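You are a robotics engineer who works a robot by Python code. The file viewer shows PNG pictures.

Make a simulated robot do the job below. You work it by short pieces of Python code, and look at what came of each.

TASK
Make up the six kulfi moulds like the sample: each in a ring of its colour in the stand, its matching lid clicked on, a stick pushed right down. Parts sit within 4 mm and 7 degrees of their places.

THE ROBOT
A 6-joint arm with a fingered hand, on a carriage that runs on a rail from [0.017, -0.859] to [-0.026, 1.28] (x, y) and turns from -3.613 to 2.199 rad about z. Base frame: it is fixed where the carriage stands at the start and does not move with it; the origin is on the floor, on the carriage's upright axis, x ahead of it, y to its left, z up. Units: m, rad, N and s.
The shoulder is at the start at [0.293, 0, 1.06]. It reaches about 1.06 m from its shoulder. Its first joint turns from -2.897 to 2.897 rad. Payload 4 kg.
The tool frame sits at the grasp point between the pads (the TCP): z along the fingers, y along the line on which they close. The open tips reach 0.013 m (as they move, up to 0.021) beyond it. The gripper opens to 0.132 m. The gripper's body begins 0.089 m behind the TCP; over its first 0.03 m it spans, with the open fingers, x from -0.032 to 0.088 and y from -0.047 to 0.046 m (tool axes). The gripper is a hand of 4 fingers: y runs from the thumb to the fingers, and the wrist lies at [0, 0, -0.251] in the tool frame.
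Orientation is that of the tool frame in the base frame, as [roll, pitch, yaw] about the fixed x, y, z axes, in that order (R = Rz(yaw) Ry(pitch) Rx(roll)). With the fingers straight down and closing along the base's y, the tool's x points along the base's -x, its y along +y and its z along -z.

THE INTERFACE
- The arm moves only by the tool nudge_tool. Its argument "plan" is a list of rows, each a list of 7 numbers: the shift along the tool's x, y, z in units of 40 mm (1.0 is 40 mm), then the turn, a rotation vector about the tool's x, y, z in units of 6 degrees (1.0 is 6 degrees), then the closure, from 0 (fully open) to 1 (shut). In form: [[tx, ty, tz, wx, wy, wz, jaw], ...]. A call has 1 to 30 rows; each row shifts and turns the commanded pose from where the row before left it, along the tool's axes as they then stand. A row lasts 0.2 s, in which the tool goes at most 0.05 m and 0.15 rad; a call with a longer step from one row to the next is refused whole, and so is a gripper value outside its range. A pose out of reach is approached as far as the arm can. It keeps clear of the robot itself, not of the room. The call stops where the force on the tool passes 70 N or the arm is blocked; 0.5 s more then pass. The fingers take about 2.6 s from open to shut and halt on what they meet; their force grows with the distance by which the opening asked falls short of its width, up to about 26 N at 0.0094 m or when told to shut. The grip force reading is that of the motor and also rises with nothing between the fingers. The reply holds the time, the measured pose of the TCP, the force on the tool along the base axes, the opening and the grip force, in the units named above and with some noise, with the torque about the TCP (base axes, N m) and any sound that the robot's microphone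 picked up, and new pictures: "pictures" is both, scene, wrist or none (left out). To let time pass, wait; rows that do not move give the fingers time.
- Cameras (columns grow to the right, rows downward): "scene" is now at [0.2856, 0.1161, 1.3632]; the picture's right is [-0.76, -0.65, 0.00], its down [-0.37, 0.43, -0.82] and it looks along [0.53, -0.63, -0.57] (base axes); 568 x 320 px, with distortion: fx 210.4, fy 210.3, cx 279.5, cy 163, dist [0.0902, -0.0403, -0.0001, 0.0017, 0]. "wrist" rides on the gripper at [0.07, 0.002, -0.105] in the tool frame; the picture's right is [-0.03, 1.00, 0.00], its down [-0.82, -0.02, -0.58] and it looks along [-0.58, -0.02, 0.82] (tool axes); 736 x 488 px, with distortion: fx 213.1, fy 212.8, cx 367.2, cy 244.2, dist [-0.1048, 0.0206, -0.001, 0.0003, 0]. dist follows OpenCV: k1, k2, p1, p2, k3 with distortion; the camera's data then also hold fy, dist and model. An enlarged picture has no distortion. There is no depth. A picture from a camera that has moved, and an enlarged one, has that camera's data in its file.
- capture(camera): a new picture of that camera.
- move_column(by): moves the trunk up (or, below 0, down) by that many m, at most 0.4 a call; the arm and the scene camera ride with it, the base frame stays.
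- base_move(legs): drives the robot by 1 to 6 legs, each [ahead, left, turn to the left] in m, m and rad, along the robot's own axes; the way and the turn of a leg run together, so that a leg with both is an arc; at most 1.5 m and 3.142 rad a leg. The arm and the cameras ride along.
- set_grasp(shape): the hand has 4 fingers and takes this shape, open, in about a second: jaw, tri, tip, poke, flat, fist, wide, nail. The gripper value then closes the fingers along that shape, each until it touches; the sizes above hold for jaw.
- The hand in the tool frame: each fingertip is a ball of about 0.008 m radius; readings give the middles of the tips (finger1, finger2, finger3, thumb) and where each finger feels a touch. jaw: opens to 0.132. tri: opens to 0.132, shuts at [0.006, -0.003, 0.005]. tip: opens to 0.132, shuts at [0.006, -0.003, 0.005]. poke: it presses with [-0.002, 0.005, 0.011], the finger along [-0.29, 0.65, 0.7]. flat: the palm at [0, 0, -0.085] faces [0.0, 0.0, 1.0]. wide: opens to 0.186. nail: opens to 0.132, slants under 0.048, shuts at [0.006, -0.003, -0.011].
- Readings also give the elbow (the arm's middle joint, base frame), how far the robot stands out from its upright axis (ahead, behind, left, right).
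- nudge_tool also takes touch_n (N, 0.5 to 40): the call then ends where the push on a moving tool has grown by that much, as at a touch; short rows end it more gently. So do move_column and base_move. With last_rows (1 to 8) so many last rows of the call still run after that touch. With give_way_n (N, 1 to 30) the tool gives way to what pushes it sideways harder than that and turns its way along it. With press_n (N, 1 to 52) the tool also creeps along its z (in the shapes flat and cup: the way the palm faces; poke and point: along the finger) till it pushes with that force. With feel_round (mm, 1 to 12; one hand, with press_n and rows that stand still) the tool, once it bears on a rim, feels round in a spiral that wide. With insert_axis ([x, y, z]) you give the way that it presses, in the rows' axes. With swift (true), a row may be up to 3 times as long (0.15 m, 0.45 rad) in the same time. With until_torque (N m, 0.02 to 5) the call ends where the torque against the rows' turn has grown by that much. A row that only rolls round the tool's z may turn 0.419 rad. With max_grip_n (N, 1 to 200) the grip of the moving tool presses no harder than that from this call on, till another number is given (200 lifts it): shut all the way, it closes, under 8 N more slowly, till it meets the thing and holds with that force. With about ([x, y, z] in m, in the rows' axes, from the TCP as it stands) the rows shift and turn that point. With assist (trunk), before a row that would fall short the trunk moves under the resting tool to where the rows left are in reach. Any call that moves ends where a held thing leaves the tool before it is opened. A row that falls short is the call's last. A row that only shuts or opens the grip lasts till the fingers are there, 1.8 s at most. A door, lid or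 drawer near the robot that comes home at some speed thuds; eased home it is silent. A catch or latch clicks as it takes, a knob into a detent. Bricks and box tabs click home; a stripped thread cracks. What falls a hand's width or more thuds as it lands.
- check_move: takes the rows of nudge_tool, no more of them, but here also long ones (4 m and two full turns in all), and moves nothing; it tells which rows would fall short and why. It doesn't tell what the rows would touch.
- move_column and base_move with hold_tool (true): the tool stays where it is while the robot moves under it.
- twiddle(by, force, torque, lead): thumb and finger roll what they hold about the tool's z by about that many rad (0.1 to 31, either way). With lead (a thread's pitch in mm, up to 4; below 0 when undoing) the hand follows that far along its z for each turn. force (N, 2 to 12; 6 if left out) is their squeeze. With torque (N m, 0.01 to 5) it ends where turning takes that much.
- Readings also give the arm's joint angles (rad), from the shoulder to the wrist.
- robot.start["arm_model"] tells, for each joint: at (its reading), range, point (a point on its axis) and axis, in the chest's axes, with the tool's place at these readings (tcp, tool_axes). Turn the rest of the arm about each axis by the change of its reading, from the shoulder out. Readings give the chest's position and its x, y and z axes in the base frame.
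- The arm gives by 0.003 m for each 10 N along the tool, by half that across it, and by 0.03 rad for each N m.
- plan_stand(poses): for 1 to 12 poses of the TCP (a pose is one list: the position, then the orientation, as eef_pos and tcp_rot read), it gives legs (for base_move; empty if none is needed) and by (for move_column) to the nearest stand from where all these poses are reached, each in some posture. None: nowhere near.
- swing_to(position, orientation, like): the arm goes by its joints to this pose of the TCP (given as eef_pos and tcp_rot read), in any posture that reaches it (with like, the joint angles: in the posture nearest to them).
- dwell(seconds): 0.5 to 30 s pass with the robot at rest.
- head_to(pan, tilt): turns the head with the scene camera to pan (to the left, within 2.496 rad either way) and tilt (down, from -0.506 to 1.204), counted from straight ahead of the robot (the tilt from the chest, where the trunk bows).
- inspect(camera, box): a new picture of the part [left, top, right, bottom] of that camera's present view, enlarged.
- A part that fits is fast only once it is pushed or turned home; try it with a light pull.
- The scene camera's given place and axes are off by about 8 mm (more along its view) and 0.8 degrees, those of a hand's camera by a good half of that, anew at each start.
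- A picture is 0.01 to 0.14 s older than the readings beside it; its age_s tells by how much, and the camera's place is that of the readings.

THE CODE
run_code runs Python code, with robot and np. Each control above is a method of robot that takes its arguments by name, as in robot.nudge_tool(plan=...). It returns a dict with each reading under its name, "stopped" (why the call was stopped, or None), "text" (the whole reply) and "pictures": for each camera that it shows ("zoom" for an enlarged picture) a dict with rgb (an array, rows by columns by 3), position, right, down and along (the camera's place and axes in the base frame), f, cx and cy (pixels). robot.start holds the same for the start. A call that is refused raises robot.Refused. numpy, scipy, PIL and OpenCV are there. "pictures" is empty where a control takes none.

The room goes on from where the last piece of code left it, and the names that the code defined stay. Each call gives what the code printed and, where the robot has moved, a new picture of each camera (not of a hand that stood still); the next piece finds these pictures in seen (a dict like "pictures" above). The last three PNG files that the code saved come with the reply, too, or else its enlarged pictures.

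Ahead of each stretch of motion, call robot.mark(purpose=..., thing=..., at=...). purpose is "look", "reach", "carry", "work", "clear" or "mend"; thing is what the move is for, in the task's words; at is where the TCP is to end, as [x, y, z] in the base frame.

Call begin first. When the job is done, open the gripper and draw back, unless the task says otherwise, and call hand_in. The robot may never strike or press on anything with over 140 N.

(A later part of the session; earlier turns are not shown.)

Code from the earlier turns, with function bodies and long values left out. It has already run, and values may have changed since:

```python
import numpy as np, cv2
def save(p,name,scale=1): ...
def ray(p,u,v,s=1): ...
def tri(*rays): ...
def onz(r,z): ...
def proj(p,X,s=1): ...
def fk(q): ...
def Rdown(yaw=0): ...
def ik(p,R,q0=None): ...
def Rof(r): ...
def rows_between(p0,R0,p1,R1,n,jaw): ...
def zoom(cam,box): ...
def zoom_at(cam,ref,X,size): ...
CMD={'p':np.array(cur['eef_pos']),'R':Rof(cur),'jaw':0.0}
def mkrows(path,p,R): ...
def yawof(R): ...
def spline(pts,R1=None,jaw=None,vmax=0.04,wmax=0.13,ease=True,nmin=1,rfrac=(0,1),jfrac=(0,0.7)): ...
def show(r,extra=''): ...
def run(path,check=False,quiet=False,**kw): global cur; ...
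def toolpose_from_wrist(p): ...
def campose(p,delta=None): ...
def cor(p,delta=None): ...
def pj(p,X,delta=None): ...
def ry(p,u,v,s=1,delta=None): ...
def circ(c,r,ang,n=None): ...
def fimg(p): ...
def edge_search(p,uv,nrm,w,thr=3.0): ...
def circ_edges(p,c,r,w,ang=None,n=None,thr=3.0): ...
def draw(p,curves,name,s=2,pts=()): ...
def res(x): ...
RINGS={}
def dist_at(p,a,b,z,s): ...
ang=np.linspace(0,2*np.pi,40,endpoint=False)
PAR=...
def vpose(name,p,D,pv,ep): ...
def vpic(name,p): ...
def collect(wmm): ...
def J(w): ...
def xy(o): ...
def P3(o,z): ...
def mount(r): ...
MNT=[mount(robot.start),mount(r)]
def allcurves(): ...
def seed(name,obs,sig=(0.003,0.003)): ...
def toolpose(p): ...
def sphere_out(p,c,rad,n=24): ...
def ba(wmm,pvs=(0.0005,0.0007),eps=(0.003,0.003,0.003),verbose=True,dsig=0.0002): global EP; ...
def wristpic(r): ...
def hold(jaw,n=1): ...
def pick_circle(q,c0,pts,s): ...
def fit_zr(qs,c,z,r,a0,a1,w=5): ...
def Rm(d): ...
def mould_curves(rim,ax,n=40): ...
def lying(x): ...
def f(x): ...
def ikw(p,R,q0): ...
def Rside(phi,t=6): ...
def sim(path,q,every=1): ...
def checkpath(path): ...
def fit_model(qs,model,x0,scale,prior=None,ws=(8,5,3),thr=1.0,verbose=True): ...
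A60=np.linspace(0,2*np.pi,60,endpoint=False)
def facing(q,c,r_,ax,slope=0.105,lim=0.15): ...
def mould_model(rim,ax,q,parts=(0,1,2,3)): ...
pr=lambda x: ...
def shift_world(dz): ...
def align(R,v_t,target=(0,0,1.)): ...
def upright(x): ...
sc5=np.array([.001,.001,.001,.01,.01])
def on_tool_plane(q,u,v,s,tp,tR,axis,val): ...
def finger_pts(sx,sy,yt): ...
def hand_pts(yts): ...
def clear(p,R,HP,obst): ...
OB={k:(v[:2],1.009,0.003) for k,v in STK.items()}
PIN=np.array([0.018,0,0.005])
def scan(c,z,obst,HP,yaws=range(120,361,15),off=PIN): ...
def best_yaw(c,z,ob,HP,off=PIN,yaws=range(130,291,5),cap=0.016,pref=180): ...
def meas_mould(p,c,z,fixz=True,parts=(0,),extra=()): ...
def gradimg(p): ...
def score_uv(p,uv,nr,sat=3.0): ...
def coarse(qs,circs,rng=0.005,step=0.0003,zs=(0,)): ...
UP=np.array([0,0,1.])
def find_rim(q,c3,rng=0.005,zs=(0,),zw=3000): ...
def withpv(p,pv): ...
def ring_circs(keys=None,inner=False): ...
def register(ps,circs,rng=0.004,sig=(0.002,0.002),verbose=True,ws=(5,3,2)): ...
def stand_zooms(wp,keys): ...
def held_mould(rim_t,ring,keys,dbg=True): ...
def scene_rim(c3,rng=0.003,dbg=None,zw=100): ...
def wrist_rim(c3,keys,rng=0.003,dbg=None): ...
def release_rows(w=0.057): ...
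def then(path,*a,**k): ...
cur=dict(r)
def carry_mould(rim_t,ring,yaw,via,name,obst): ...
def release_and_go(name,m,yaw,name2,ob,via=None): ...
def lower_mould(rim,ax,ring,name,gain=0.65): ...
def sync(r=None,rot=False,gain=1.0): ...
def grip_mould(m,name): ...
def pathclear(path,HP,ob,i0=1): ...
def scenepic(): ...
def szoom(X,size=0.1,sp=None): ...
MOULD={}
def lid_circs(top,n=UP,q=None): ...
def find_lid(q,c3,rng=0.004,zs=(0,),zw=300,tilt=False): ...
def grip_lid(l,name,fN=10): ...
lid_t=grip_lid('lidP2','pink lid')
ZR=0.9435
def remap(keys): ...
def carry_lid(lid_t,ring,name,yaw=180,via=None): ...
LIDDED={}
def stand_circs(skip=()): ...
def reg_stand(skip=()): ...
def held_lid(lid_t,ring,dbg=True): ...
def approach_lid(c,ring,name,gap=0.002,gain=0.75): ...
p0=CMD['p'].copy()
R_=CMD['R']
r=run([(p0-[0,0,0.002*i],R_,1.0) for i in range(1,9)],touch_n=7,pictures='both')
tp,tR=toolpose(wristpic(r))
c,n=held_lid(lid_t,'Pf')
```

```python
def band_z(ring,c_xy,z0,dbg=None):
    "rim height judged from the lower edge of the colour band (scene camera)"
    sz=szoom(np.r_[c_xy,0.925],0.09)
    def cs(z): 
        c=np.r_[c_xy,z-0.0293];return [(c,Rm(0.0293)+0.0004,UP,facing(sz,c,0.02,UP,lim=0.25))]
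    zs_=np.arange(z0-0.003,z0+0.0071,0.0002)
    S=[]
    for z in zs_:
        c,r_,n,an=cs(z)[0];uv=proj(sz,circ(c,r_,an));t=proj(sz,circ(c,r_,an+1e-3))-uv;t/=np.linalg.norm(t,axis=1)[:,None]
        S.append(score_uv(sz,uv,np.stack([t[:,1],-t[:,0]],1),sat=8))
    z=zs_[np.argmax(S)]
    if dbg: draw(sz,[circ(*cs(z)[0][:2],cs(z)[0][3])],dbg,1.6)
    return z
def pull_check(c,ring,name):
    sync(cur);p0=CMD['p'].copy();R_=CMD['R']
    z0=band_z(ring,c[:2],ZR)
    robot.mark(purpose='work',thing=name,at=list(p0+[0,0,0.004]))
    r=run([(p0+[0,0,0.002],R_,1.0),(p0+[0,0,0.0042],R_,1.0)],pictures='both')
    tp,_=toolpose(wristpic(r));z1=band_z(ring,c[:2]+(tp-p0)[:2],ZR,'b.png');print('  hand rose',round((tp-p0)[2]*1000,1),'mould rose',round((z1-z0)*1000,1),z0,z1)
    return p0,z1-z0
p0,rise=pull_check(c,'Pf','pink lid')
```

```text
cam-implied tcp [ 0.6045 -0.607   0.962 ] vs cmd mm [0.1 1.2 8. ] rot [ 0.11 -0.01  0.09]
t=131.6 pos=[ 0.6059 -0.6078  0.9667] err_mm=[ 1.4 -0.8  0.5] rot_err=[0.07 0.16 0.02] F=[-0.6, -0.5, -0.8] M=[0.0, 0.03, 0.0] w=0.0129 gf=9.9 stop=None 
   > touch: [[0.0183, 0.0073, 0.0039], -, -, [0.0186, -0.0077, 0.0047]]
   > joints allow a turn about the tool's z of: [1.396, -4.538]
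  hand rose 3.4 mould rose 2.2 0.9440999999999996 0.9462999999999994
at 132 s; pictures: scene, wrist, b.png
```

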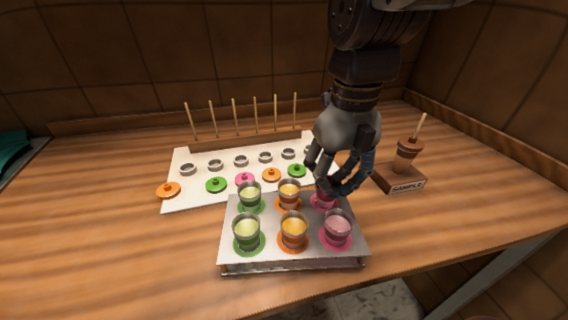

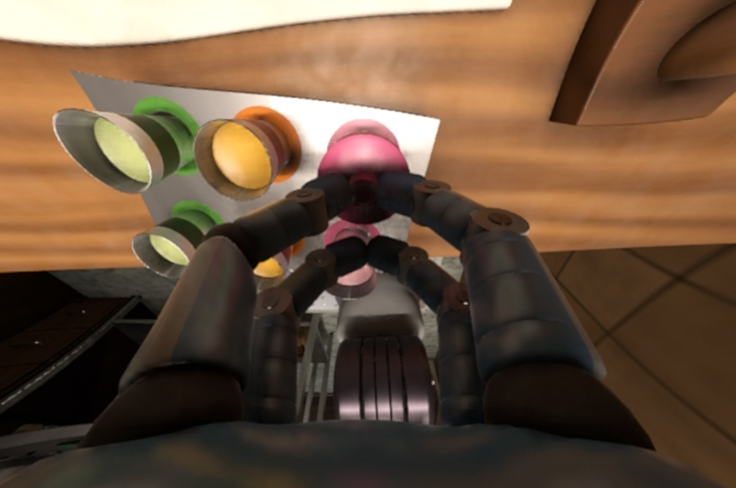

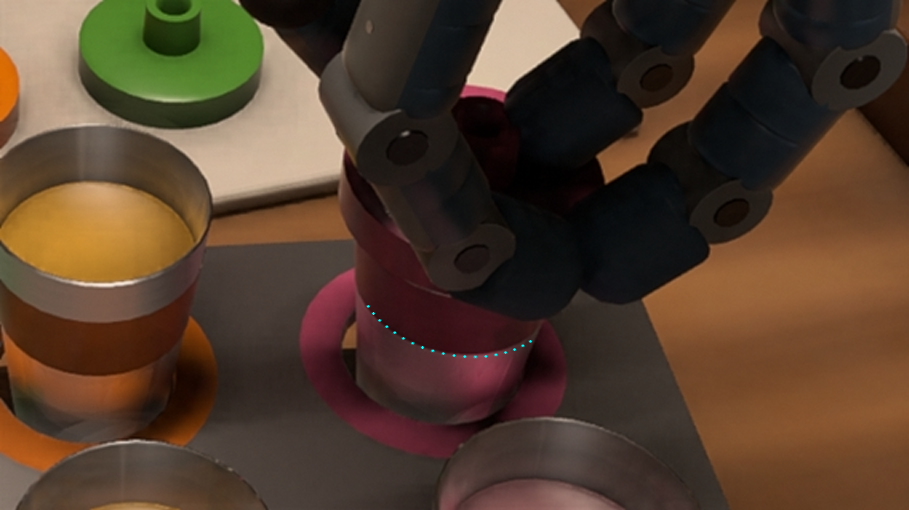

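```python
c2,n2=held_lid(lid_t,'Pf',dbg=False);print('lid rose',(c2-c)*1000,'band',band_z('Pf',c2[:2],ZR))
def set_back(p0,c,ring,name):
    R_=CMD['R'];d=np.r_[np.clip(xy(ring)-c[:2],-0.0015,0.0015)*0.6,0]
    robot.mark(purpose='work',thing=name,at=list(p0))
    g=p0+d
    r=run([(g+[0,0,0.002],R_,1.0),(g,R_,1.0),(g-[0,0,0.0008],R_,1.0)]+[(g-[0,0,0.0008],R_,J(w)) for w in (0.010,0.020,0.030)],pictures='both');sync(r)
def go_to_lid(l,name,name2,via=None):
    p0=CMD['p'].copy()
    Rg=Rdown(180);h=P3(l,0.905)-Rg@np.array([0.018,0,0])
    robot.mark(purpose='reach',thing=name2,at=list(h))
    dv=h-p0;dv[2]=0;L=np.linalg.norm(dv);dv/=L
    pts=via(p0,h) if via else [p0+[0,0,0.018],np.r_[(p0+dv*0.03)[:2],0.99],np.r_[(h-dv*0.035)[:2],0.975],h+[0,0,0.025]]
    path=spline(pts+[h],Rg,jaw=J(0.030),vmax=0.033,rfrac=(0.15,0.8))
    cl=pathclear(path,hand_pts([[0.023]]*4),OB);print('  rows',len(path),cl);assert cl[0]>0.005
    r=run(path,check=True,pictures='both');MNT.append(mount(r));sync(r,rot=True)
def scene_lid(ring,c0,dbg=None):
    sz=szoom(c0-[0,0,0.005],0.08)
    def model(x,q):
        c,n=upright(x);b_=c-n*0.0095
        return lid_circs(c,n)+[(b_,0.0255,n,facing(q,b_,0.0255,n,slope=0))]
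    d=coarse([sz],lambda q:model(np.r_[c0,0,0],q),0.004)
    x=fit_model([sz],model,np.r_[c0+d,0,0],sc5,lambda x:np.r_[(x[2]-0.946)*800,x[3:]*30],ws=(3,2),thr=0.7)
    c,n=upright(x);print('  lid on',ring,c,'off',np.round((c[:2]-xy(ring))*1000,1),'tilt',np.round(np.degrees(n[:2]),1))
    if dbg: draw(sz,[circ(k[0],k[1],k[3],k[2]) for k in model(x,sz)],dbg,1.6)
    return c,n
set_back(p0,c2,'Pf','pink lid')
OB['Pf']=(xy('Pf'),0.946,0.0265);OB['Pf nub']=(xy('Pf'),0.959,0.0085)
go_to_lid('lidP1','pink lid','pink lid')
LIDDED['Pf']=scene_lid('Pf',P3('Pf',0.946),'b.png')
```

```text
reg [ 0.9  0.  -1.7  0.2  7.7  1.1] n 544 med 0.38
  fit n 112 med 0.37 inl 0.86
  wrist only [ 0.624  -0.6073  0.9489] [0.3 0.2]
  fit n 133 med 0.44 inl 0.82
  lid [ 0.624  -0.6072  0.9488] tilt [0.3 0.2] mould [ 0.6231 -0.608   0.9435] d mm [1.  0.8 5.3]
lid rose [1.3145 0.0879 2.8382] band 0.9466999999999993
t=134.7 pos=[ 0.605  -0.6068  0.9626] err_mm=[ 0.7 -0.4  1.4] rot_err=[0.07 0.04 0.14] F=[0.4, 0.6, 0.9] M=[0.05, -0.03, -0.01] w=0.0285 gf=0.0 stop=None 
   > mean force: [-0.06, 0.0, 2.69]
   > touch: [[0.0183, 0.0109, 0.0032], -, -, [0.0162, -0.023, 0.0121]]
   > joints allow a turn about the tool's z of: [1.396, -4.538]
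  cam-implied tcp [ 0.6051 -0.6058  0.9614] vs cmd mm [0.8 0.6 0.2] rot [0.11 0.02 0.09]
  rows 11 (np.float64(0.016238263364976982), 'Pf nub')
t=137.4 pos=[ 0.7479 -0.4552  0.9045] err_mm=[ 1.7 -2.1 -0.5] rot_err=[0.09 0.17 0.06] F=[0.4, 0.9, 0.3] M=[-0.02, 0.02, 0.01] w=0.0284 gf=0.2 stop=None 
   > joints allow a turn about the tool's z of: [1.047, -4.887]
  cam-implied tcp [ 0.747  -0.4549  0.904 ] vs cmd mm [ 0.7 -1.7 -1. ] rot [0.09 0.02 0.09]
  fit n 138 med 0.15 inl 0.96
  lid on Pf [ 0.622  -0.6069  0.9472] off [-1.7 -0.7] tilt [-0.  0.]
at 137 s; pictures: scene, wrist, b.png
```

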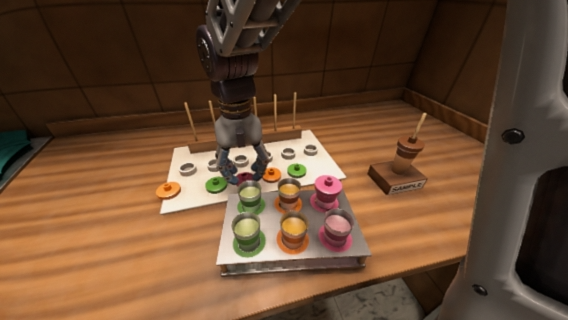

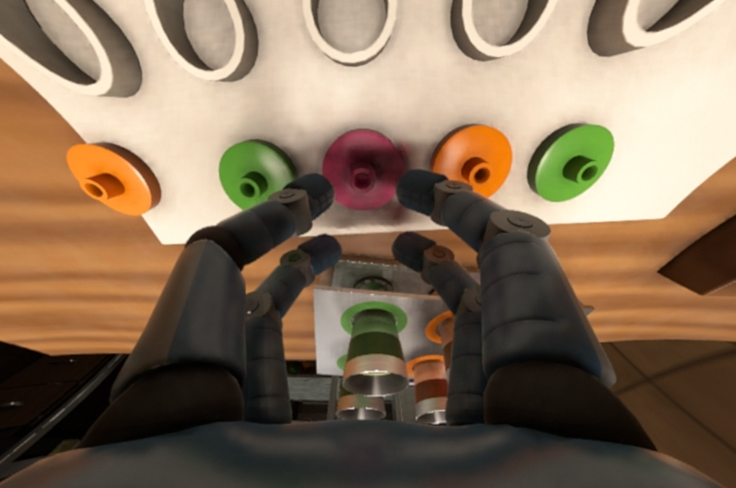

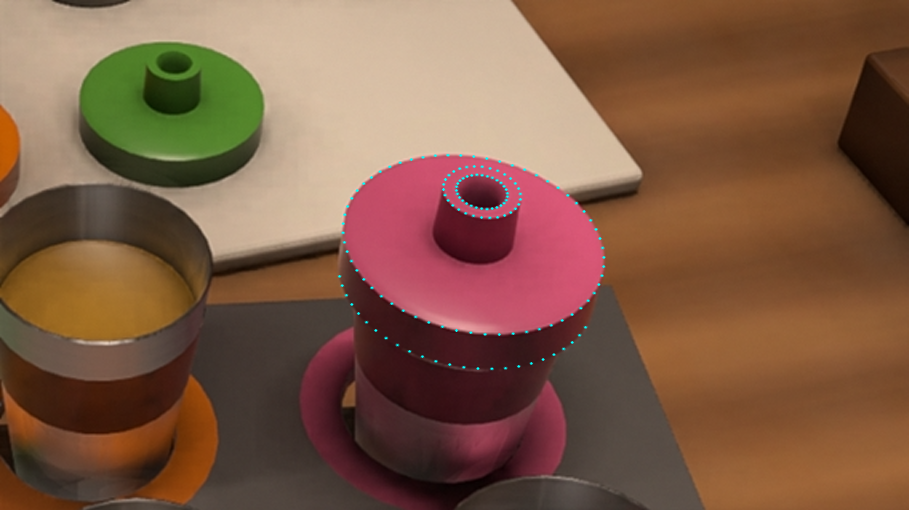

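```python
def scene_lid(ring,c0,dbg=None):
    sz=szoom(c0-[0,0,0.005],0.08)
    def model(x,q):
        c,n=upright(x);b_=c-n*0.0095
        return lid_circs(c,n)+[(b_,0.0255,n,facing(q,b_,0.0255,n,slope=0))]
    d=coarse([sz],lambda q:model(np.r_[c0,0,0],q),0.004)
    x=fit_model([sz],lambda x,q:model(np.r_[x[:2],0.9462,x[2:]],q),np.r_[(c0+d)[:2],0,0],sc5[1:]*[1,.1,1,1],lambda x:x[2:]*30,ws=(3,2),thr=0.7)
    x=np.r_[x[:2],0.9462,x[2:]]
    c,n=upright(x);print('  lid on',ring,c,'off',np.round((c[:2]-xy(ring))*1000,1),'tilt',np.round(np.degrees(n[:2]),1))
    if dbg: draw(sz,[circ(k[0],k[1],k[3],k[2]) for k in model(x,sz)],dbg,1.6)
    return c,n
LIDDED['Pf']=scene_lid('Pf',P3('Pf',0.946))
remap(['Pn'])
lid_t=grip_lid('lidP1','pink lid')
assert abs(lid_t[0]-0.018)<0.003
carry_lid(lid_t,'Pn','pink lid',via=lambda g,t:[g+[0,0,0.025],g+[-0.02,-0.012,0.09],(0.66,-0.51,1.003),t+[0.03,0.02,0.02]])
c,n=held_lid(lid_t,'Pn')
```

```text
fit n 126 med 0.14 inl 0.94
  lid on Pf [ 0.623  -0.6075  0.9462] off [-0.7 -1.3] tilt [-0.2  0.1]
  mould Pn [ 0.5448 -0.5921  0.9435] off [-0.   1.2]
  fit n 112 med 0.29 inl 0.94
  lid seen [ 0.7653 -0.4531  0.8683] map [ 0.7642 -0.4531  0.8667]
t=139.6 pos=[ 0.747  -0.4523  0.8822] err_mm=[-0.3  1.3  1.1] rot_err=[0.15 0.06 0.06] F=[-0.1, -0.4, 2.5] M=[0.03, -0.04, 0.0] w=0.0156 gf=10.2 stop=None 
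   > mean force: [0.09, 0.13, 2.89]
   > touch: [[0.0199, 0.008, 0.0042], -, -, [0.0174, -0.0099, 0.0065]]
   > joints allow a turn about the tool's z of: [1.047, -4.887]
[[0.0186, 0.013, 0.0041], [-0.0179, 0.0061, 0.0012], [-0.0182, -0.0059, 0.0013], [0.0175, -0.0144, 0.0036]]
  cam-implied tcp [ 0.746  -0.4509  0.8808] vs cmd mm [-1.3  2.7 -0.3] rot [0.16 0.01 0.11]
  fit n 105 med 0.37 inl 0.91
  lid in tool [ 0.019  -0.0005  0.0134] tilt [0.178  0.0585]
  rows 13 clearance (np.float64(0.009999999999999957), 'Pn')
t=142.6 pos=[ 0.5247 -0.5913  0.9777] err_mm=[-1.1  1.3  1.3] rot_err=[0.15 0.06 0.17] F=[0.4, 0.1, 0.5] M=[0.02, -0.01, 0.02] w=0.0139 gf=10.4 stop=None 
   > touch: [[0.0191, 0.0067, 0.0033], -, -, [0.0174, -0.0084, 0.0035]]
   > joints allow a turn about the tool's z of: [1.222, -4.712]
  cam-implied tcp [ 0.5234 -0.592   0.9769] vs cmd mm [-2.5  0.6  0.5] rot [0.15 0.01 0.16]
  reg [ 1.5 -0.1 -0.9  2.6  8.  -0.7] n 490 med 0.26
  fit n 105 med 0.41 inl 0.85
  wrist only [ 0.5428 -0.5914  0.9626] [1.  0.3]
  fit n 117 med 0.41 inl 0.85
  lid [ 0.5428 -0.5914  0.9625] tilt [1.  0.4] mould [ 0.5448 -0.5921  0.9435] d mm [-2.   0.7 19. ]
at 143 s; pictures: scene, wrist, c.png, a.png, b.png
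```

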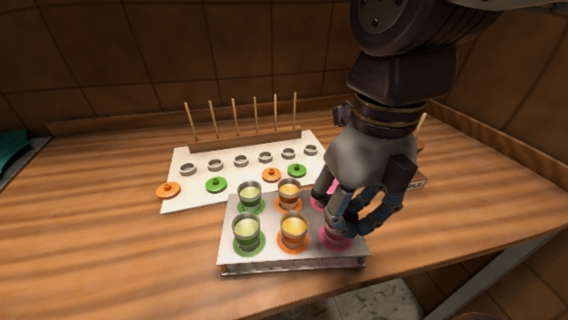

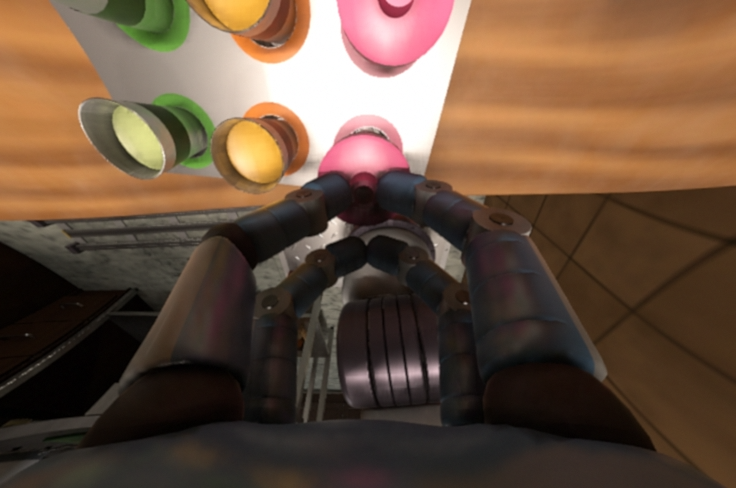

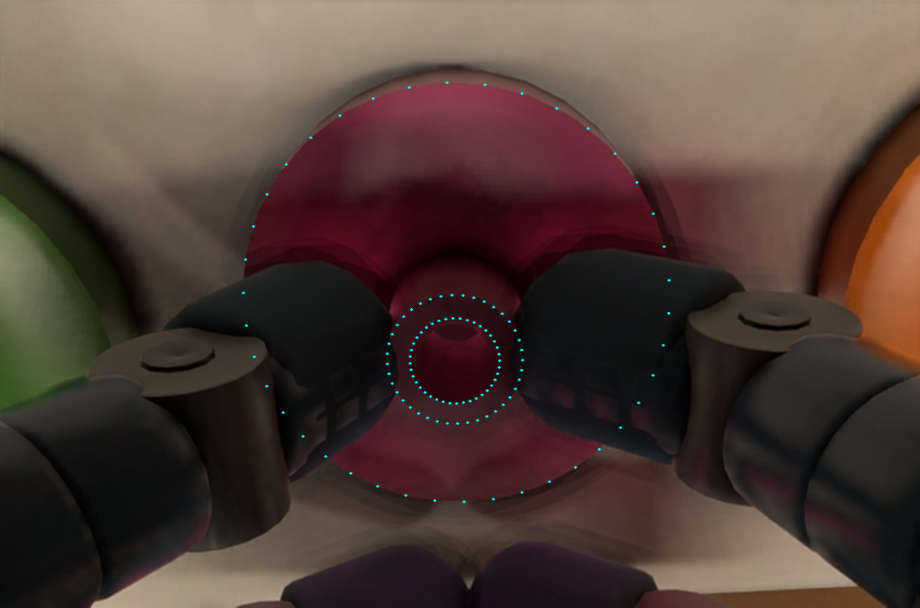

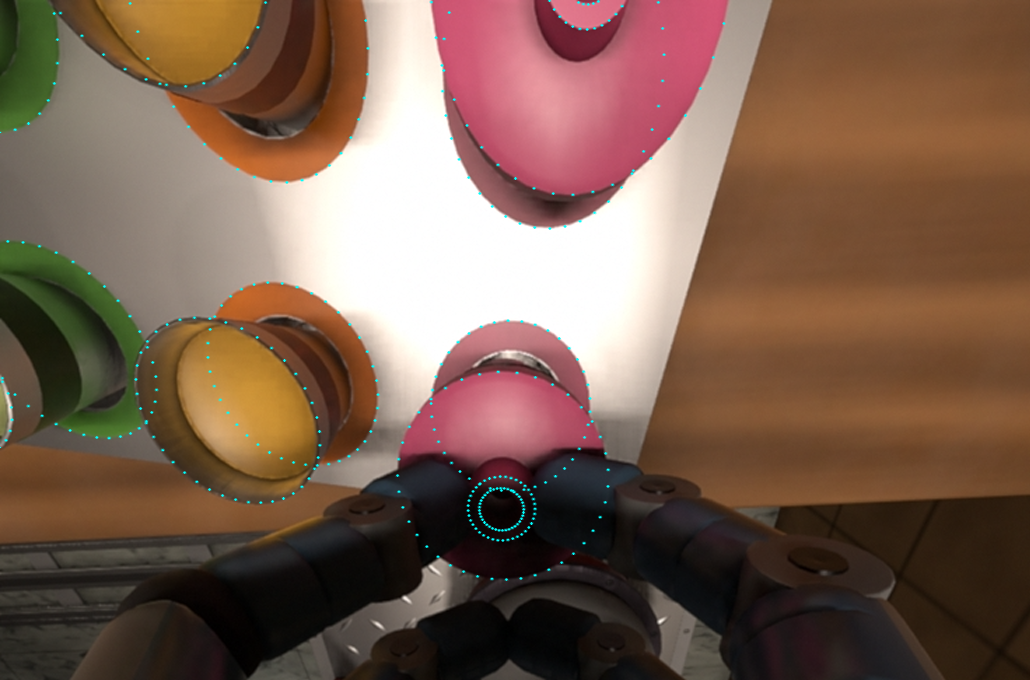

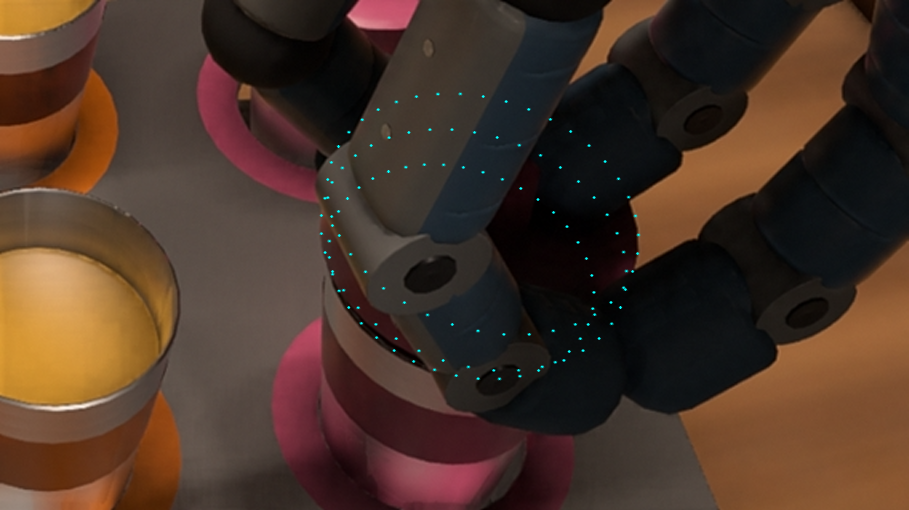

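```python
def press_lid(c,ring,name):
    approach_lid(c,ring,name,gap=0.0025)
    c,n=held_lid(lid_t,ring,dbg=False)
    e=(MOULD[ring]-c)[:2];assert np.linalg.norm(e)<0.002
    p0=CMD['p'].copy();R_=CMD['R'];d=np.r_[e*0.7 if np.linalg.norm(e)>0.0005 else [0,0],0]
    depth=c[2]-0.946+0.008
    robot.mark(purpose='work',thing=name,at=list(p0+d-[0,0,depth-0.008]))
    N=int(np.ceil(depth/0.002))
    r=run([(p0+d-[0,0,depth*i/N],R_,1.0) for i in range(1,N+1)],touch_n=8,pictures='both')
    c,n=held_lid(lid_t,ring)
    assert 'snap' in r['text'] or 'click' in r['text']
    assert c[2]<0.9472
    p0,rise=pull_check(c,ring,name)
    c2,n2=held_lid(lid_t,ring,dbg=False);zb=band_z(ring,c2[:2],ZR);print('  lid top over rim (pulled) mm',round((c2[2]-zb)*1000,1),'lid rose',round((c2[2]-c[2])*1000,1))
    return p0,c2
def set_back(p0,c,ring,name):
    R_=CMD['R'];d=np.r_[np.clip(xy(ring)-c[:2],-0.002,0.002)*0.6,0]
    robot.mark(purpose='work',thing=name,at=list(p0))
    g=p0+d
    r=run([(g+[0,0,0.0015],R_,1.0),(g,R_,1.0),(g,R_,J(0.012)),(g+[0,0,0.001],R_,J(0.020)),(g+[0,0,0.003],R_,J(0.030))],pictures='both');sync(r)
    OB[ring]=(xy(ring),0.946,0.0265);OB[ring+' nub']=(xy(ring),0.959,0.0085)
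p0,c2=press_lid(c,'Pn','pink lid')
```

```text
t=143.3 pos=[ 0.5263 -0.5932  0.971 ] err_mm=[ 1.4 -0.6  1.1] rot_err=[0.05 0.17 0.02] F=[-0.9, 0.7, -0.3] M=[0.0, -0.03, -0.01] w=0.0139 gf=10.0 stop=None 
   > touch: [[0.0187, 0.0069, 0.0039], -, -, [0.0172, -0.0087, 0.0033]]
   > joints allow a turn about the tool's z of: [1.222, -4.712]
  cam-implied tcp [ 0.5254 -0.5931  0.9707] vs cmd mm [ 0.5 -0.5  0.8] rot [0.09 0.05 0.15]
  reg [ 1.3 -0.9 -2.   2.8  7.9 -1.2] n 468 med 0.27
  fit n 107 med 0.33 inl 0.89
  wrist only [ 0.5447 -0.5932  0.9554] [0.9 0.6]
  fit n 112 med 0.35 inl 0.84
  lid [ 0.5446 -0.5932  0.9553] tilt [0.8 0.7] mould [ 0.5448 -0.5921  0.9435] d mm [-0.2 -1.1 11.8]
t=145.4 pos=[ 0.5298 -0.5934  0.9624] err_mm=[ 4.3 -1.1  9. ] rot_err=[0.11 0.06 0.02] F=[0.0, 0.4, 0.6] M=[-0.01, -0.02, 0.0] w=0.0138 gf=9.7 stop=stopped in row 8: the force on the tool changed by as much as was asked; the commanded pose now lies on the row's line, as far along as the tool got 
   > touch: [[0.0188, 0.0067, 0.0037], -, -, [0.0166, -0.0095, 0.0045]]
   > joints allow a turn about the tool's z of: [1.222, -4.712]
   > heard: snap
   > stopped in row 8: the force on the tool changed by as much as was asked; the commanded pose now lies on the row's line, as far along as the tool got
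  reg [ 1.4 -0.3 -0.6  3.7  8.2 -1.1] n 480 med 0.25
  fit n 106 med 0.34 inl 0.9
  wrist only [ 0.5462 -0.5927  0.9467] [ 0.9 -0.1]
  fit n 110 med 0.3 inl 0.93
  lid [ 0.5463 -0.5927  0.9468] tilt [ 0.9 -0.1] mould [ 0.5448 -0.5921  0.9435] d mm [ 1.5 -0.6  3.3]
  cam-implied tcp [ 0.5271 -0.5933  0.9607] vs cmd mm [ 1.5 -1.   7.3] rot [0.05 0.01 0.13]
t=146.1 pos=[ 0.5273 -0.594   0.968 ] err_mm=[ 0.2 -0.7  3.1] rot_err=[0.05 0.17 0.02] F=[-0.8, 0.1, -1.0] M=[0.02, 0.0, 0.0] w=0.014 gf=10.1 stop=None 
   > touch: [[0.0194, 0.0072, 0.0039], -, -, [0.0177, -0.0079, 0.0036]]
   > joints allow a turn about the tool's z of: [1.222, -4.712]
  hand rose 5.5 mould rose 3.0 0.9436999999999997 0.9466999999999993
  reg [ 0.6  0.2 -0.9  3.6 10.1 -1.7] n 494 med 0.27
  fit n 95 med 0.4 inl 0.85
  wrist only [ 0.5458 -0.5936  0.952 ] [1.7 0.3]
  fit n 105 med 0.35 inl 0.82
  lid [ 0.5458 -0.5936  0.9519] tilt [1.5 0.2] mould [ 0.5448 -0.5921  0.9435] d mm [ 1.  -1.5  8.4]
  lid top over rim (pulled) mm 3.4 lid rose 5.1
at 146 s; pictures: scene, wrist, a.png, b.png
```

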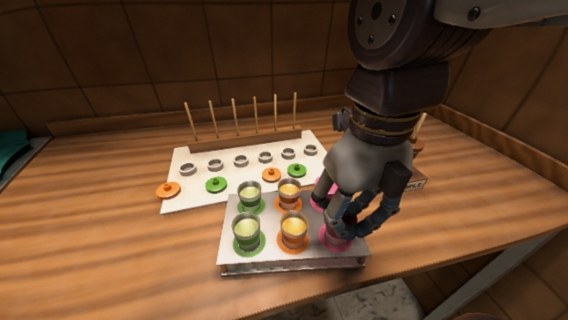

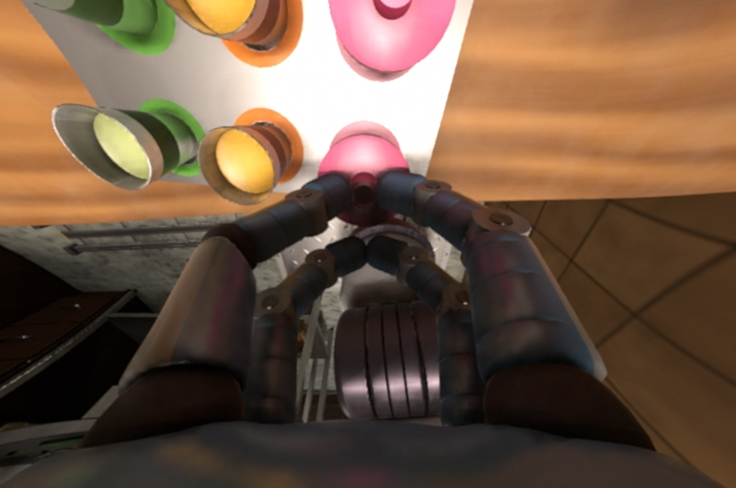

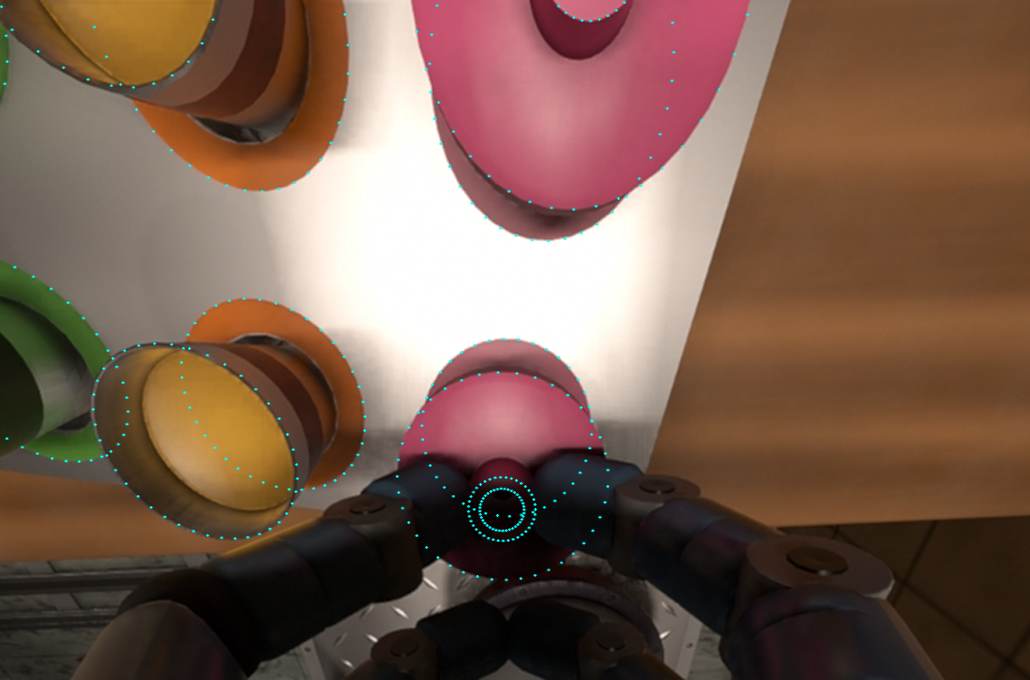

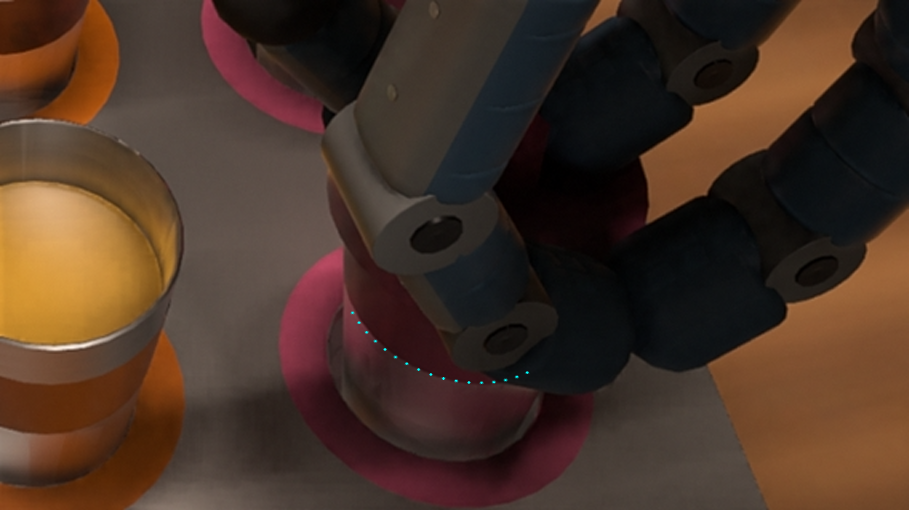

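```python
def grip_lid(l,name,fN=10):
    c3=P3(l,PAR['zl'])
    wz=zoom_at('wrist',cor(wristpic(cur)),c3,0.08)
    c,n=find_lid(wz,c3,zs=(-0.001,0,0.001));print('  lid seen',c,'map',c3)
    assert np.linalg.norm(c-c3)<0.004
    Rg=Rdown(round(yawof(CMD['R'])/5)*5);g=np.r_[c[:2],(c[2]+c3[2])/2+0.0092]-Rg@(PIN+[0,-0.0005,0])
    g[:2]-=0.3*(g[:2]-CMD['p'][:2])
    robot.mark(purpose='reach',thing=name,at=list(g))
    h0=CMD['p'][2]-g[2]
    path=[(g+[0,0,h],Rg,J(0.028)) for h in (h0-0.008,0.007,0.002,0,0)]
    path+=[(g,Rg,J(w)) for w in (0.020,0.014,0.008,0.0)]
    r=run(path,max_grip_n=fN,pictures='both');MNT.append(mount(r));print(r['fingertips'])
    wp=sync(r,rot=True);tp,tR=toolpose(wp)
    wz=zoom('wrist',[280,120,450,250])
    c,n=find_lid(wz,tp+tR@np.array([0.018,-0.0004,0.014]),zs=(-0.002,-0.001,0,0.001,0.002),zw=100,tilt=True)
    lid_t=tR.T@(c-tp);print('  lid in tool',lid_t,'tilt',np.degrees(n[:2]))
    assert abs(lid_t[0]-0.018)<0.003 and r['grip_force']>7
    return lid_t
set_back(p0,c2,'Pn','pink lid')
go_to_lid('lidO2','pink lid','orange lid',via=lambda p,h:[p+[0,0,0.02],(0.56,-0.58,1.0),(0.68,-0.535,0.99),h+[-0.008,0,0.03]])
LIDDED['Pn']=scene_lid('Pn',P3('Pn',0.946),'c.png')
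print('rim by band',band_z('Pn',LIDDED['Pn'][0][:2],ZR),band_z('Pf',LIDDED['Pf'][0][:2],ZR))
remap(['Of'])
```

```text
t=147.6 pos=[ 0.5284 -0.5938  0.9665] err_mm=[ 1.9 -0.6  2.8] rot_err=[0.05 0.17 0.02] F=[0.4, -1.0, -0.1] M=[0.05, -0.03, -0.01] w=0.0203 gf=0.0 stop=None 
   > joints allow a turn about the tool's z of: [1.222, -4.712]
  cam-implied tcp [ 0.5276 -0.5941  0.9659] vs cmd mm [ 1.2 -1.   2.2] rot [-0.03  0.14  0.14]
  rows 12 (np.float64(0.025442102585638997), 'Pn nub')
t=150.6 pos=[ 0.748  -0.5232  0.9035] err_mm=[-0.4 -0.1 -1.5] rot_err=[0.09 0.17 0.06] F=[-0.2, 0.1, 0.2] M=[0.04, 0.02, 0.01] w=0.0294 gf=0.0 stop=None 
   > joints allow a turn about the tool's z of: [1.222, -4.712]
  cam-implied tcp [ 0.748  -0.5226  0.903 ] vs cmd mm [-0.5  0.5 -2. ] rot [0.17 0.02 0.2 ]
  fit n 124 med 0.18 inl 0.94
  lid on Pn [ 0.5447 -0.593   0.9462] off [-0.1  0.3] tilt [-0.2  0.2]
rim by band 0.9442999999999996 0.9438999999999996
  mould Of [ 0.6381 -0.5342  0.9435] off [ 2.  -1.9]
at 151 s; pictures: scene, wrist, c.png
```

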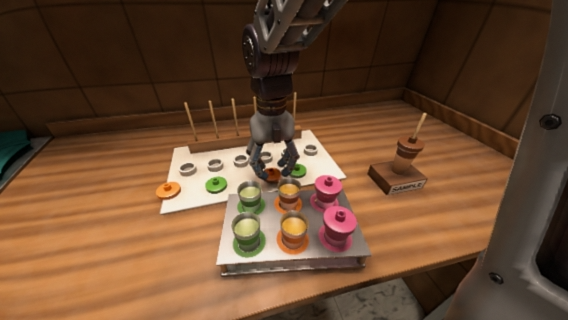

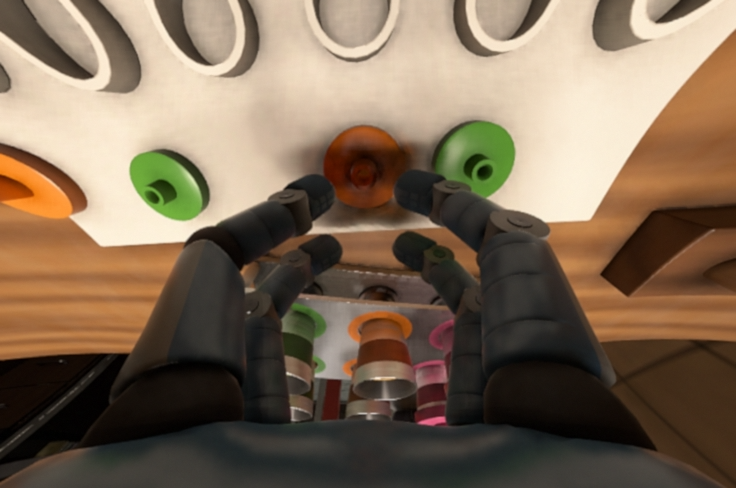

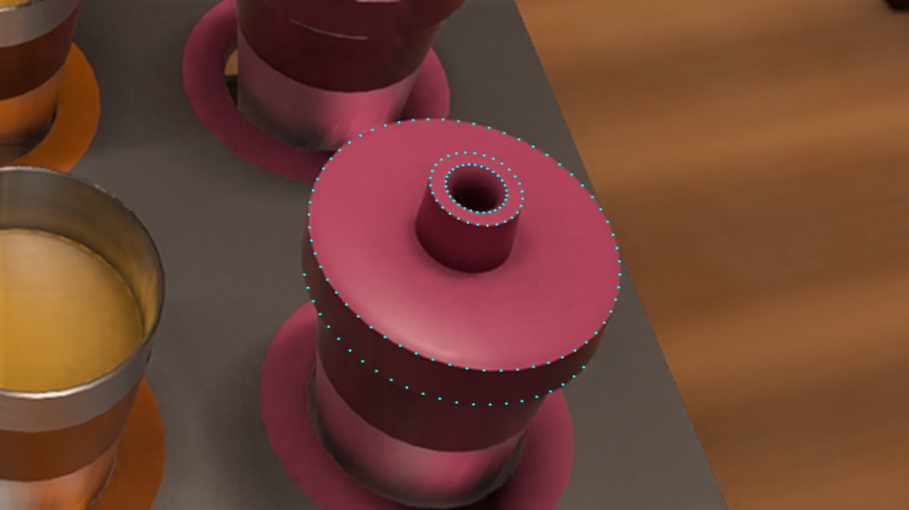

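```python
lid_t=grip_lid('lidO2','orange lid')
carry_lid(lid_t,'Of','orange lid',via=lambda g,t:[g+[0,0,0.025],g+[-0.025,-0.002,0.085],t+[0.035,0.002,0.014]])
c,n=held_lid(lid_t,'Of',dbg=False)
assert np.linalg.norm((c-MOULD['Of'])[:2])<0.005 and np.degrees(np.linalg.norm(n[:2]))<3
p0,c2=press_lid(c,'Of','orange lid')
```

```text
fit n 109 med 0.31 inl 0.95
  lid seen [ 0.7682 -0.5219  0.8675] map [ 0.7664 -0.5231  0.8667]
t=153.1 pos=[ 0.7485 -0.5227  0.8843] err_mm=[-1.  -0.2  3. ] rot_err=[-0.09  0.06  0.  ] F=[-0.4, -0.3, 0.4] M=[0.01, 0.0, -0.01] w=0.0149 gf=10.2 stop=None 
   > mean force: [0.15, 0.24, 0.19]
   > touch: [[0.019, 0.0071, 0.0043], -, -, [0.0176, -0.008, 0.0042]]
   > joints allow a turn about the tool's z of: [1.222, -4.712]
[[0.0176, 0.0131, 0.004], [-0.0178, 0.0055, 0.0009], [-0.0174, -0.0067, 0.0007], [0.0181, -0.0146, 0.0038]]
  cam-implied tcp [ 0.7492 -0.5229  0.8829] vs cmd mm [-0.3 -0.5  1.5] rot [-0.25  0.13 -0.26]
  fit n 107 med 0.4 inl 0.93
  lid in tool [ 0.0185 -0.0006  0.0145] tilt [0.0119 0.9062]
  rows 9 clearance (np.float64(0.009999999999999957), 'Of')
t=155.3 pos=[ 0.6185 -0.535   0.9791] err_mm=[-1.1 -0.2  1.6] rot_err=[-0.21  0.06  0.  ] F=[0.4, -0.1, -0.2] M=[-0.01, 0.01, 0.02] w=0.0149 gf=10.2 stop=None 
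   > touch: [[0.0196, 0.0069, 0.004], -, -, [0.0163, -0.0075, 0.0043]]
   > joints allow a turn about the tool's z of: [1.047, -4.887]
  cam-implied tcp [ 0.6184 -0.5357  0.9781] vs cmd mm [-1.2 -0.9  0.6] rot [-0.25  0.01 -0.11]
  reg [-0.2  0.1 -2.3 -0.1  7.1 -0.4] n 419 med 0.32
  fit n 111 med 0.34 inl 0.87
  wrist only [ 0.6359 -0.5352  0.9616] [0.  1.3]
  fit n 127 med 0.27 inl 0.87
  lid [ 0.6359 -0.5352  0.9615] tilt [0.  1.3] mould [ 0.6381 -0.5342  0.9435] d mm [-2.2 -0.9 18. ]
t=156.2 pos=[ 0.621  -0.5329  0.9717] err_mm=[ 1.   2.1 -0.4] rot_err=[-0.14  0.06  0.03] F=[0.3, -0.1, -1.3] M=[-0.01, 0.0, 0.0] w=0.0149 gf=9.6 stop=None 
   > touch: [[0.0189, 0.0074, 0.0045], -, -, [0.0172, -0.007, 0.0042]]
   > joints allow a turn about the tool's z of: [1.047, -4.887]
  cam-implied tcp [ 0.622  -0.5334  0.9716] vs cmd mm [ 2.   1.6 -0.4] rot [-0.03  0.09 -0.01]
  reg [-0.7 -0.1 -0.8 -2.3  6.1 -1.6] n 424 med 0.32
  fit n 102 med 0.38 inl 0.86
  wrist only [ 0.6392 -0.5332  0.9565] [0.1 1.3]
  fit n 120 med 0.39 inl 0.84
  lid [ 0.6392 -0.5331  0.9565] tilt [0.1 1.1] mould [ 0.6381 -0.5342  0.9435] d mm [ 1.2  1.1 13. ]
t=158.4 pos=[ 0.6199 -0.5345  0.9629] err_mm=[-1.3 -0.3  9.8] rot_err=[-0.03 -0.06  0.03] F=[0.3, -0.4, 3.3] M=[0.03, -0.1, -0.01] w=0.0145 gf=10.2 stop=stopped in row 9: the force on the tool changed by as much as was asked; the commanded pose now lies on the row's line, as far along as the tool got 
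   > touch: [[0.0191, 0.0071, 0.0038], -, -, [0.0179, -0.008, 0.0037]]
   > joints allow a turn about the tool's z of: [1.047, -4.887]
   > heard: snap
   > stopped in row 9: the force on the tool changed by as much as was asked; the commanded pose now lies on the row's line, as far along as the tool got
  reg [ 0.9 -0.8 -1.6  0.8  6.2 -0.7] n 428 med 0.32
  fit n 106 med 0.3 inl 0.88
  wrist only [ 0.6381 -0.534   0.9465] [ 0.3 -0.1]
  fit n 116 med 0.31 inl 0.91
  lid [ 0.6381 -0.534   0.9466] tilt [ 0.4 -0.2] mould [ 0.6381 -0.5342  0.9435] d mm [0.1 0.2 3.1]
  cam-implied tcp [ 0.619  -0.5339  0.9617] vs cmd mm [-2.2  0.3  8.5] rot [-0.16 -0.03 -0.05]
t=159.2 pos=[ 0.6204 -0.5346  0.966 ] err_mm=[ 1.4 -0.7  0.1] rot_err=[-0.03  0.06  0.03] F=[-0.5, 0.4, -0.3] M=[0.02, -0.01, -0.03] w=0.0143 gf=9.9 stop=None 
   > touch: [[0.0185, 0.0071, 0.004], -, -, [0.018, -0.0071, 0.0042]]
   > joints allow a turn about the tool's z of: [1.047, -4.887]
  hand rose 2.0 mould rose 1.2 0.9438999999999996 0.9450999999999995
  reg [ 0.2 -0.5 -0.4  0.3  6.5 -0.6] n 435 med 0.31
  fit n 111 med 0.33 inl 0.86
  wrist only [ 0.6387 -0.535   0.9487] [ 0.4 -1. ]
  fit n 126 med 0.38 inl 0.8
  lid [ 0.6387 -0.535   0.9487] tilt [ 0.4 -1. ] mould [ 0.6381 -0.5342  0.9435] d mm [ 0.6 -0.7  5.2]
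  lid top over rim (pulled) mm 3.0 lid rose 2.1
at 159 s; pictures: scene, wrist, a.png, b.png
```

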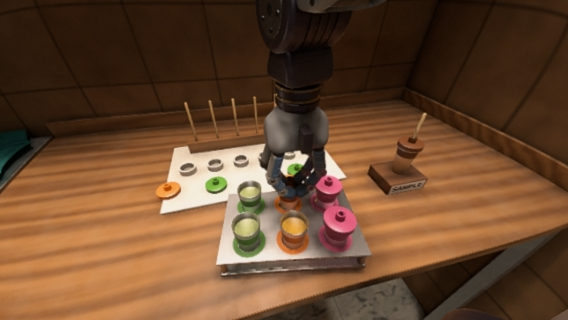

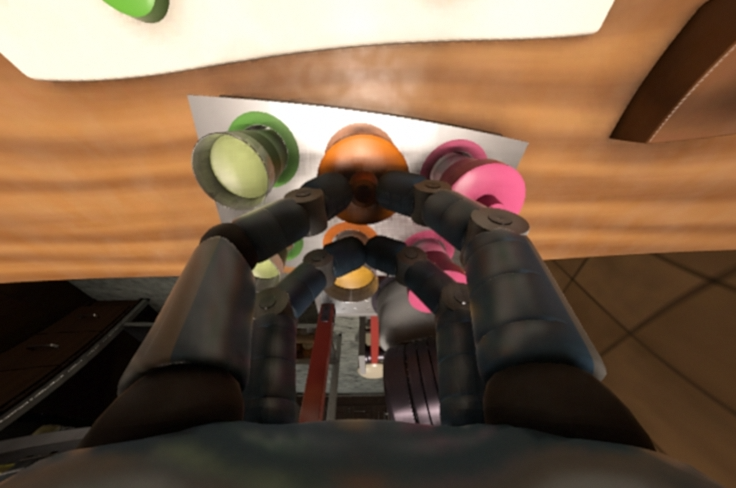

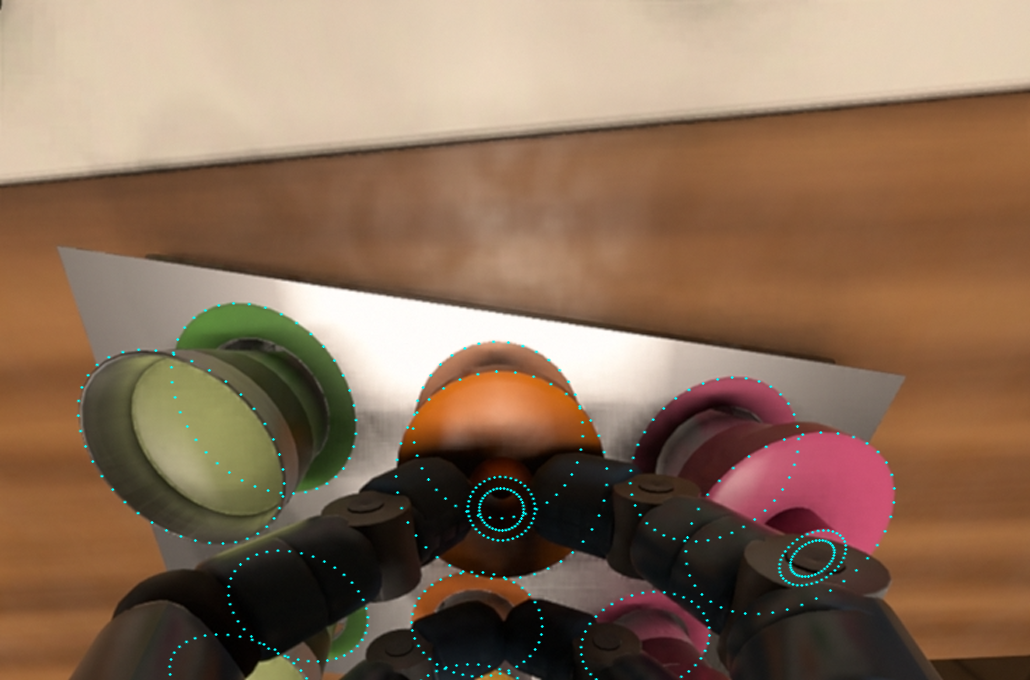

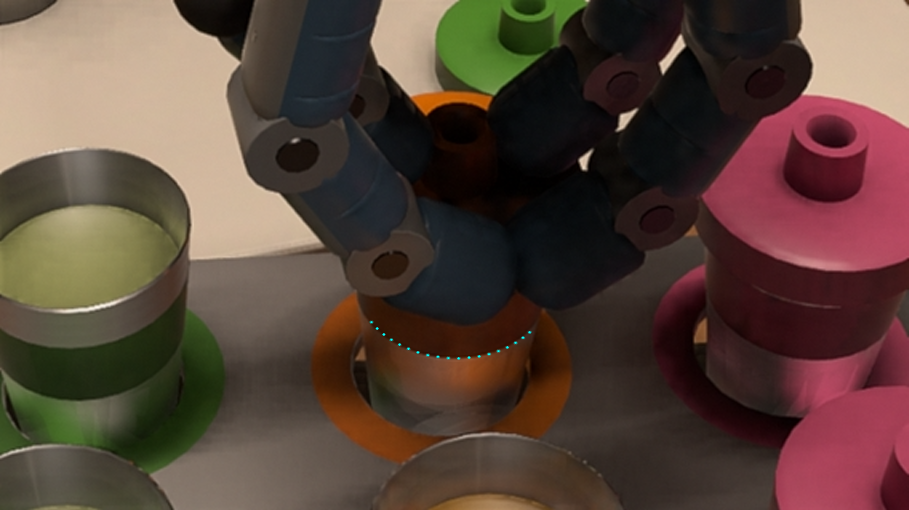

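```python
def set_back(p0,c,ring,name):
    R_=CMD['R'];e=xy(ring)-c[:2];d=np.r_[np.clip(e,-0.003,0.003)*0.8,0] if np.linalg.norm(e)>0.001 else np.zeros(3)
    robot.mark(purpose='work',thing=name,at=list(p0+d))
    g=p0+d;h=CMD['p'][2]-p0[2]
    r=run([(g+[0,0,h*0.8],R_,1.0),(g+[0,0,h*0.3],R_,1.0),(g,R_,1.0),(g,R_,J(0.014)),(g+[0,0,0.001],R_,J(0.024)),(g+[0,0,0.003],R_,J(0.030))],pictures='both');sync(r)
    OB[ring]=(xy(ring),0.946,0.0265);OB[ring+' nub']=(xy(ring),0.959,0.0085)
set_back(p0,c2,'Of','orange lid')
go_to_lid('lidO1','orange lid','orange lid',via=lambda p,h:[p+[0,0,0.02],(0.645,-0.49,0.995),(0.725,-0.33,0.97),h+[-0.002,-0.004,0.025]])
LIDDED['Of']=scene_lid('Of',P3('Of',0.946),'c.png')
print('rim by band',band_z('Of',LIDDED['Of'][0][:2],ZR))
remap(['On'])
```

```text
t=161.5 pos=[ 0.6181 -0.533   0.964 ] err_mm=[ 1.2 -1.2 -0.7] rot_err=[-0.03  0.06  0.03] F=[0.1, 0.4, -0.2] M=[0.0, -0.02, 0.01] w=0.0295 gf=0.1 stop=None 
   > joints allow a turn about the tool's z of: [1.047, -4.887]
  cam-implied tcp [ 0.6163 -0.5332  0.9634] vs cmd mm [-0.6 -1.4 -1.2] rot [-0.09  0.11 -0.15]
  rows 13 (np.float64(0.018868157047137762), 'Of nub')
t=164.6 pos=[ 0.7516 -0.2761  0.9065] err_mm=[ 1.  -1.3  1.5] rot_err=[-0.21  0.06  0.  ] F=[-0.4, 0.0, 0.0] M=[0.01, -0.01, -0.03] w=0.0308 gf=0.0 stop=None 
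   > joints allow a turn about the tool's z of: [0.698, -5.236]
  cam-implied tcp [ 0.7519 -0.2758  0.9069] vs cmd mm [ 1.3 -1.1  1.9] rot [-0.2  0.2 -0.1]
  fit n 132 med 0.14 inl 0.98
  lid on Of [ 0.6371 -0.5309  0.9462] off [1.  1.4] tilt [-0.2  0.1]
rim by band 0.9438999999999996
  mould On [ 0.5564 -0.5202  0.9435] off [-0.7 -0.9]
at 165 s; pictures: scene, wrist, c.png
```

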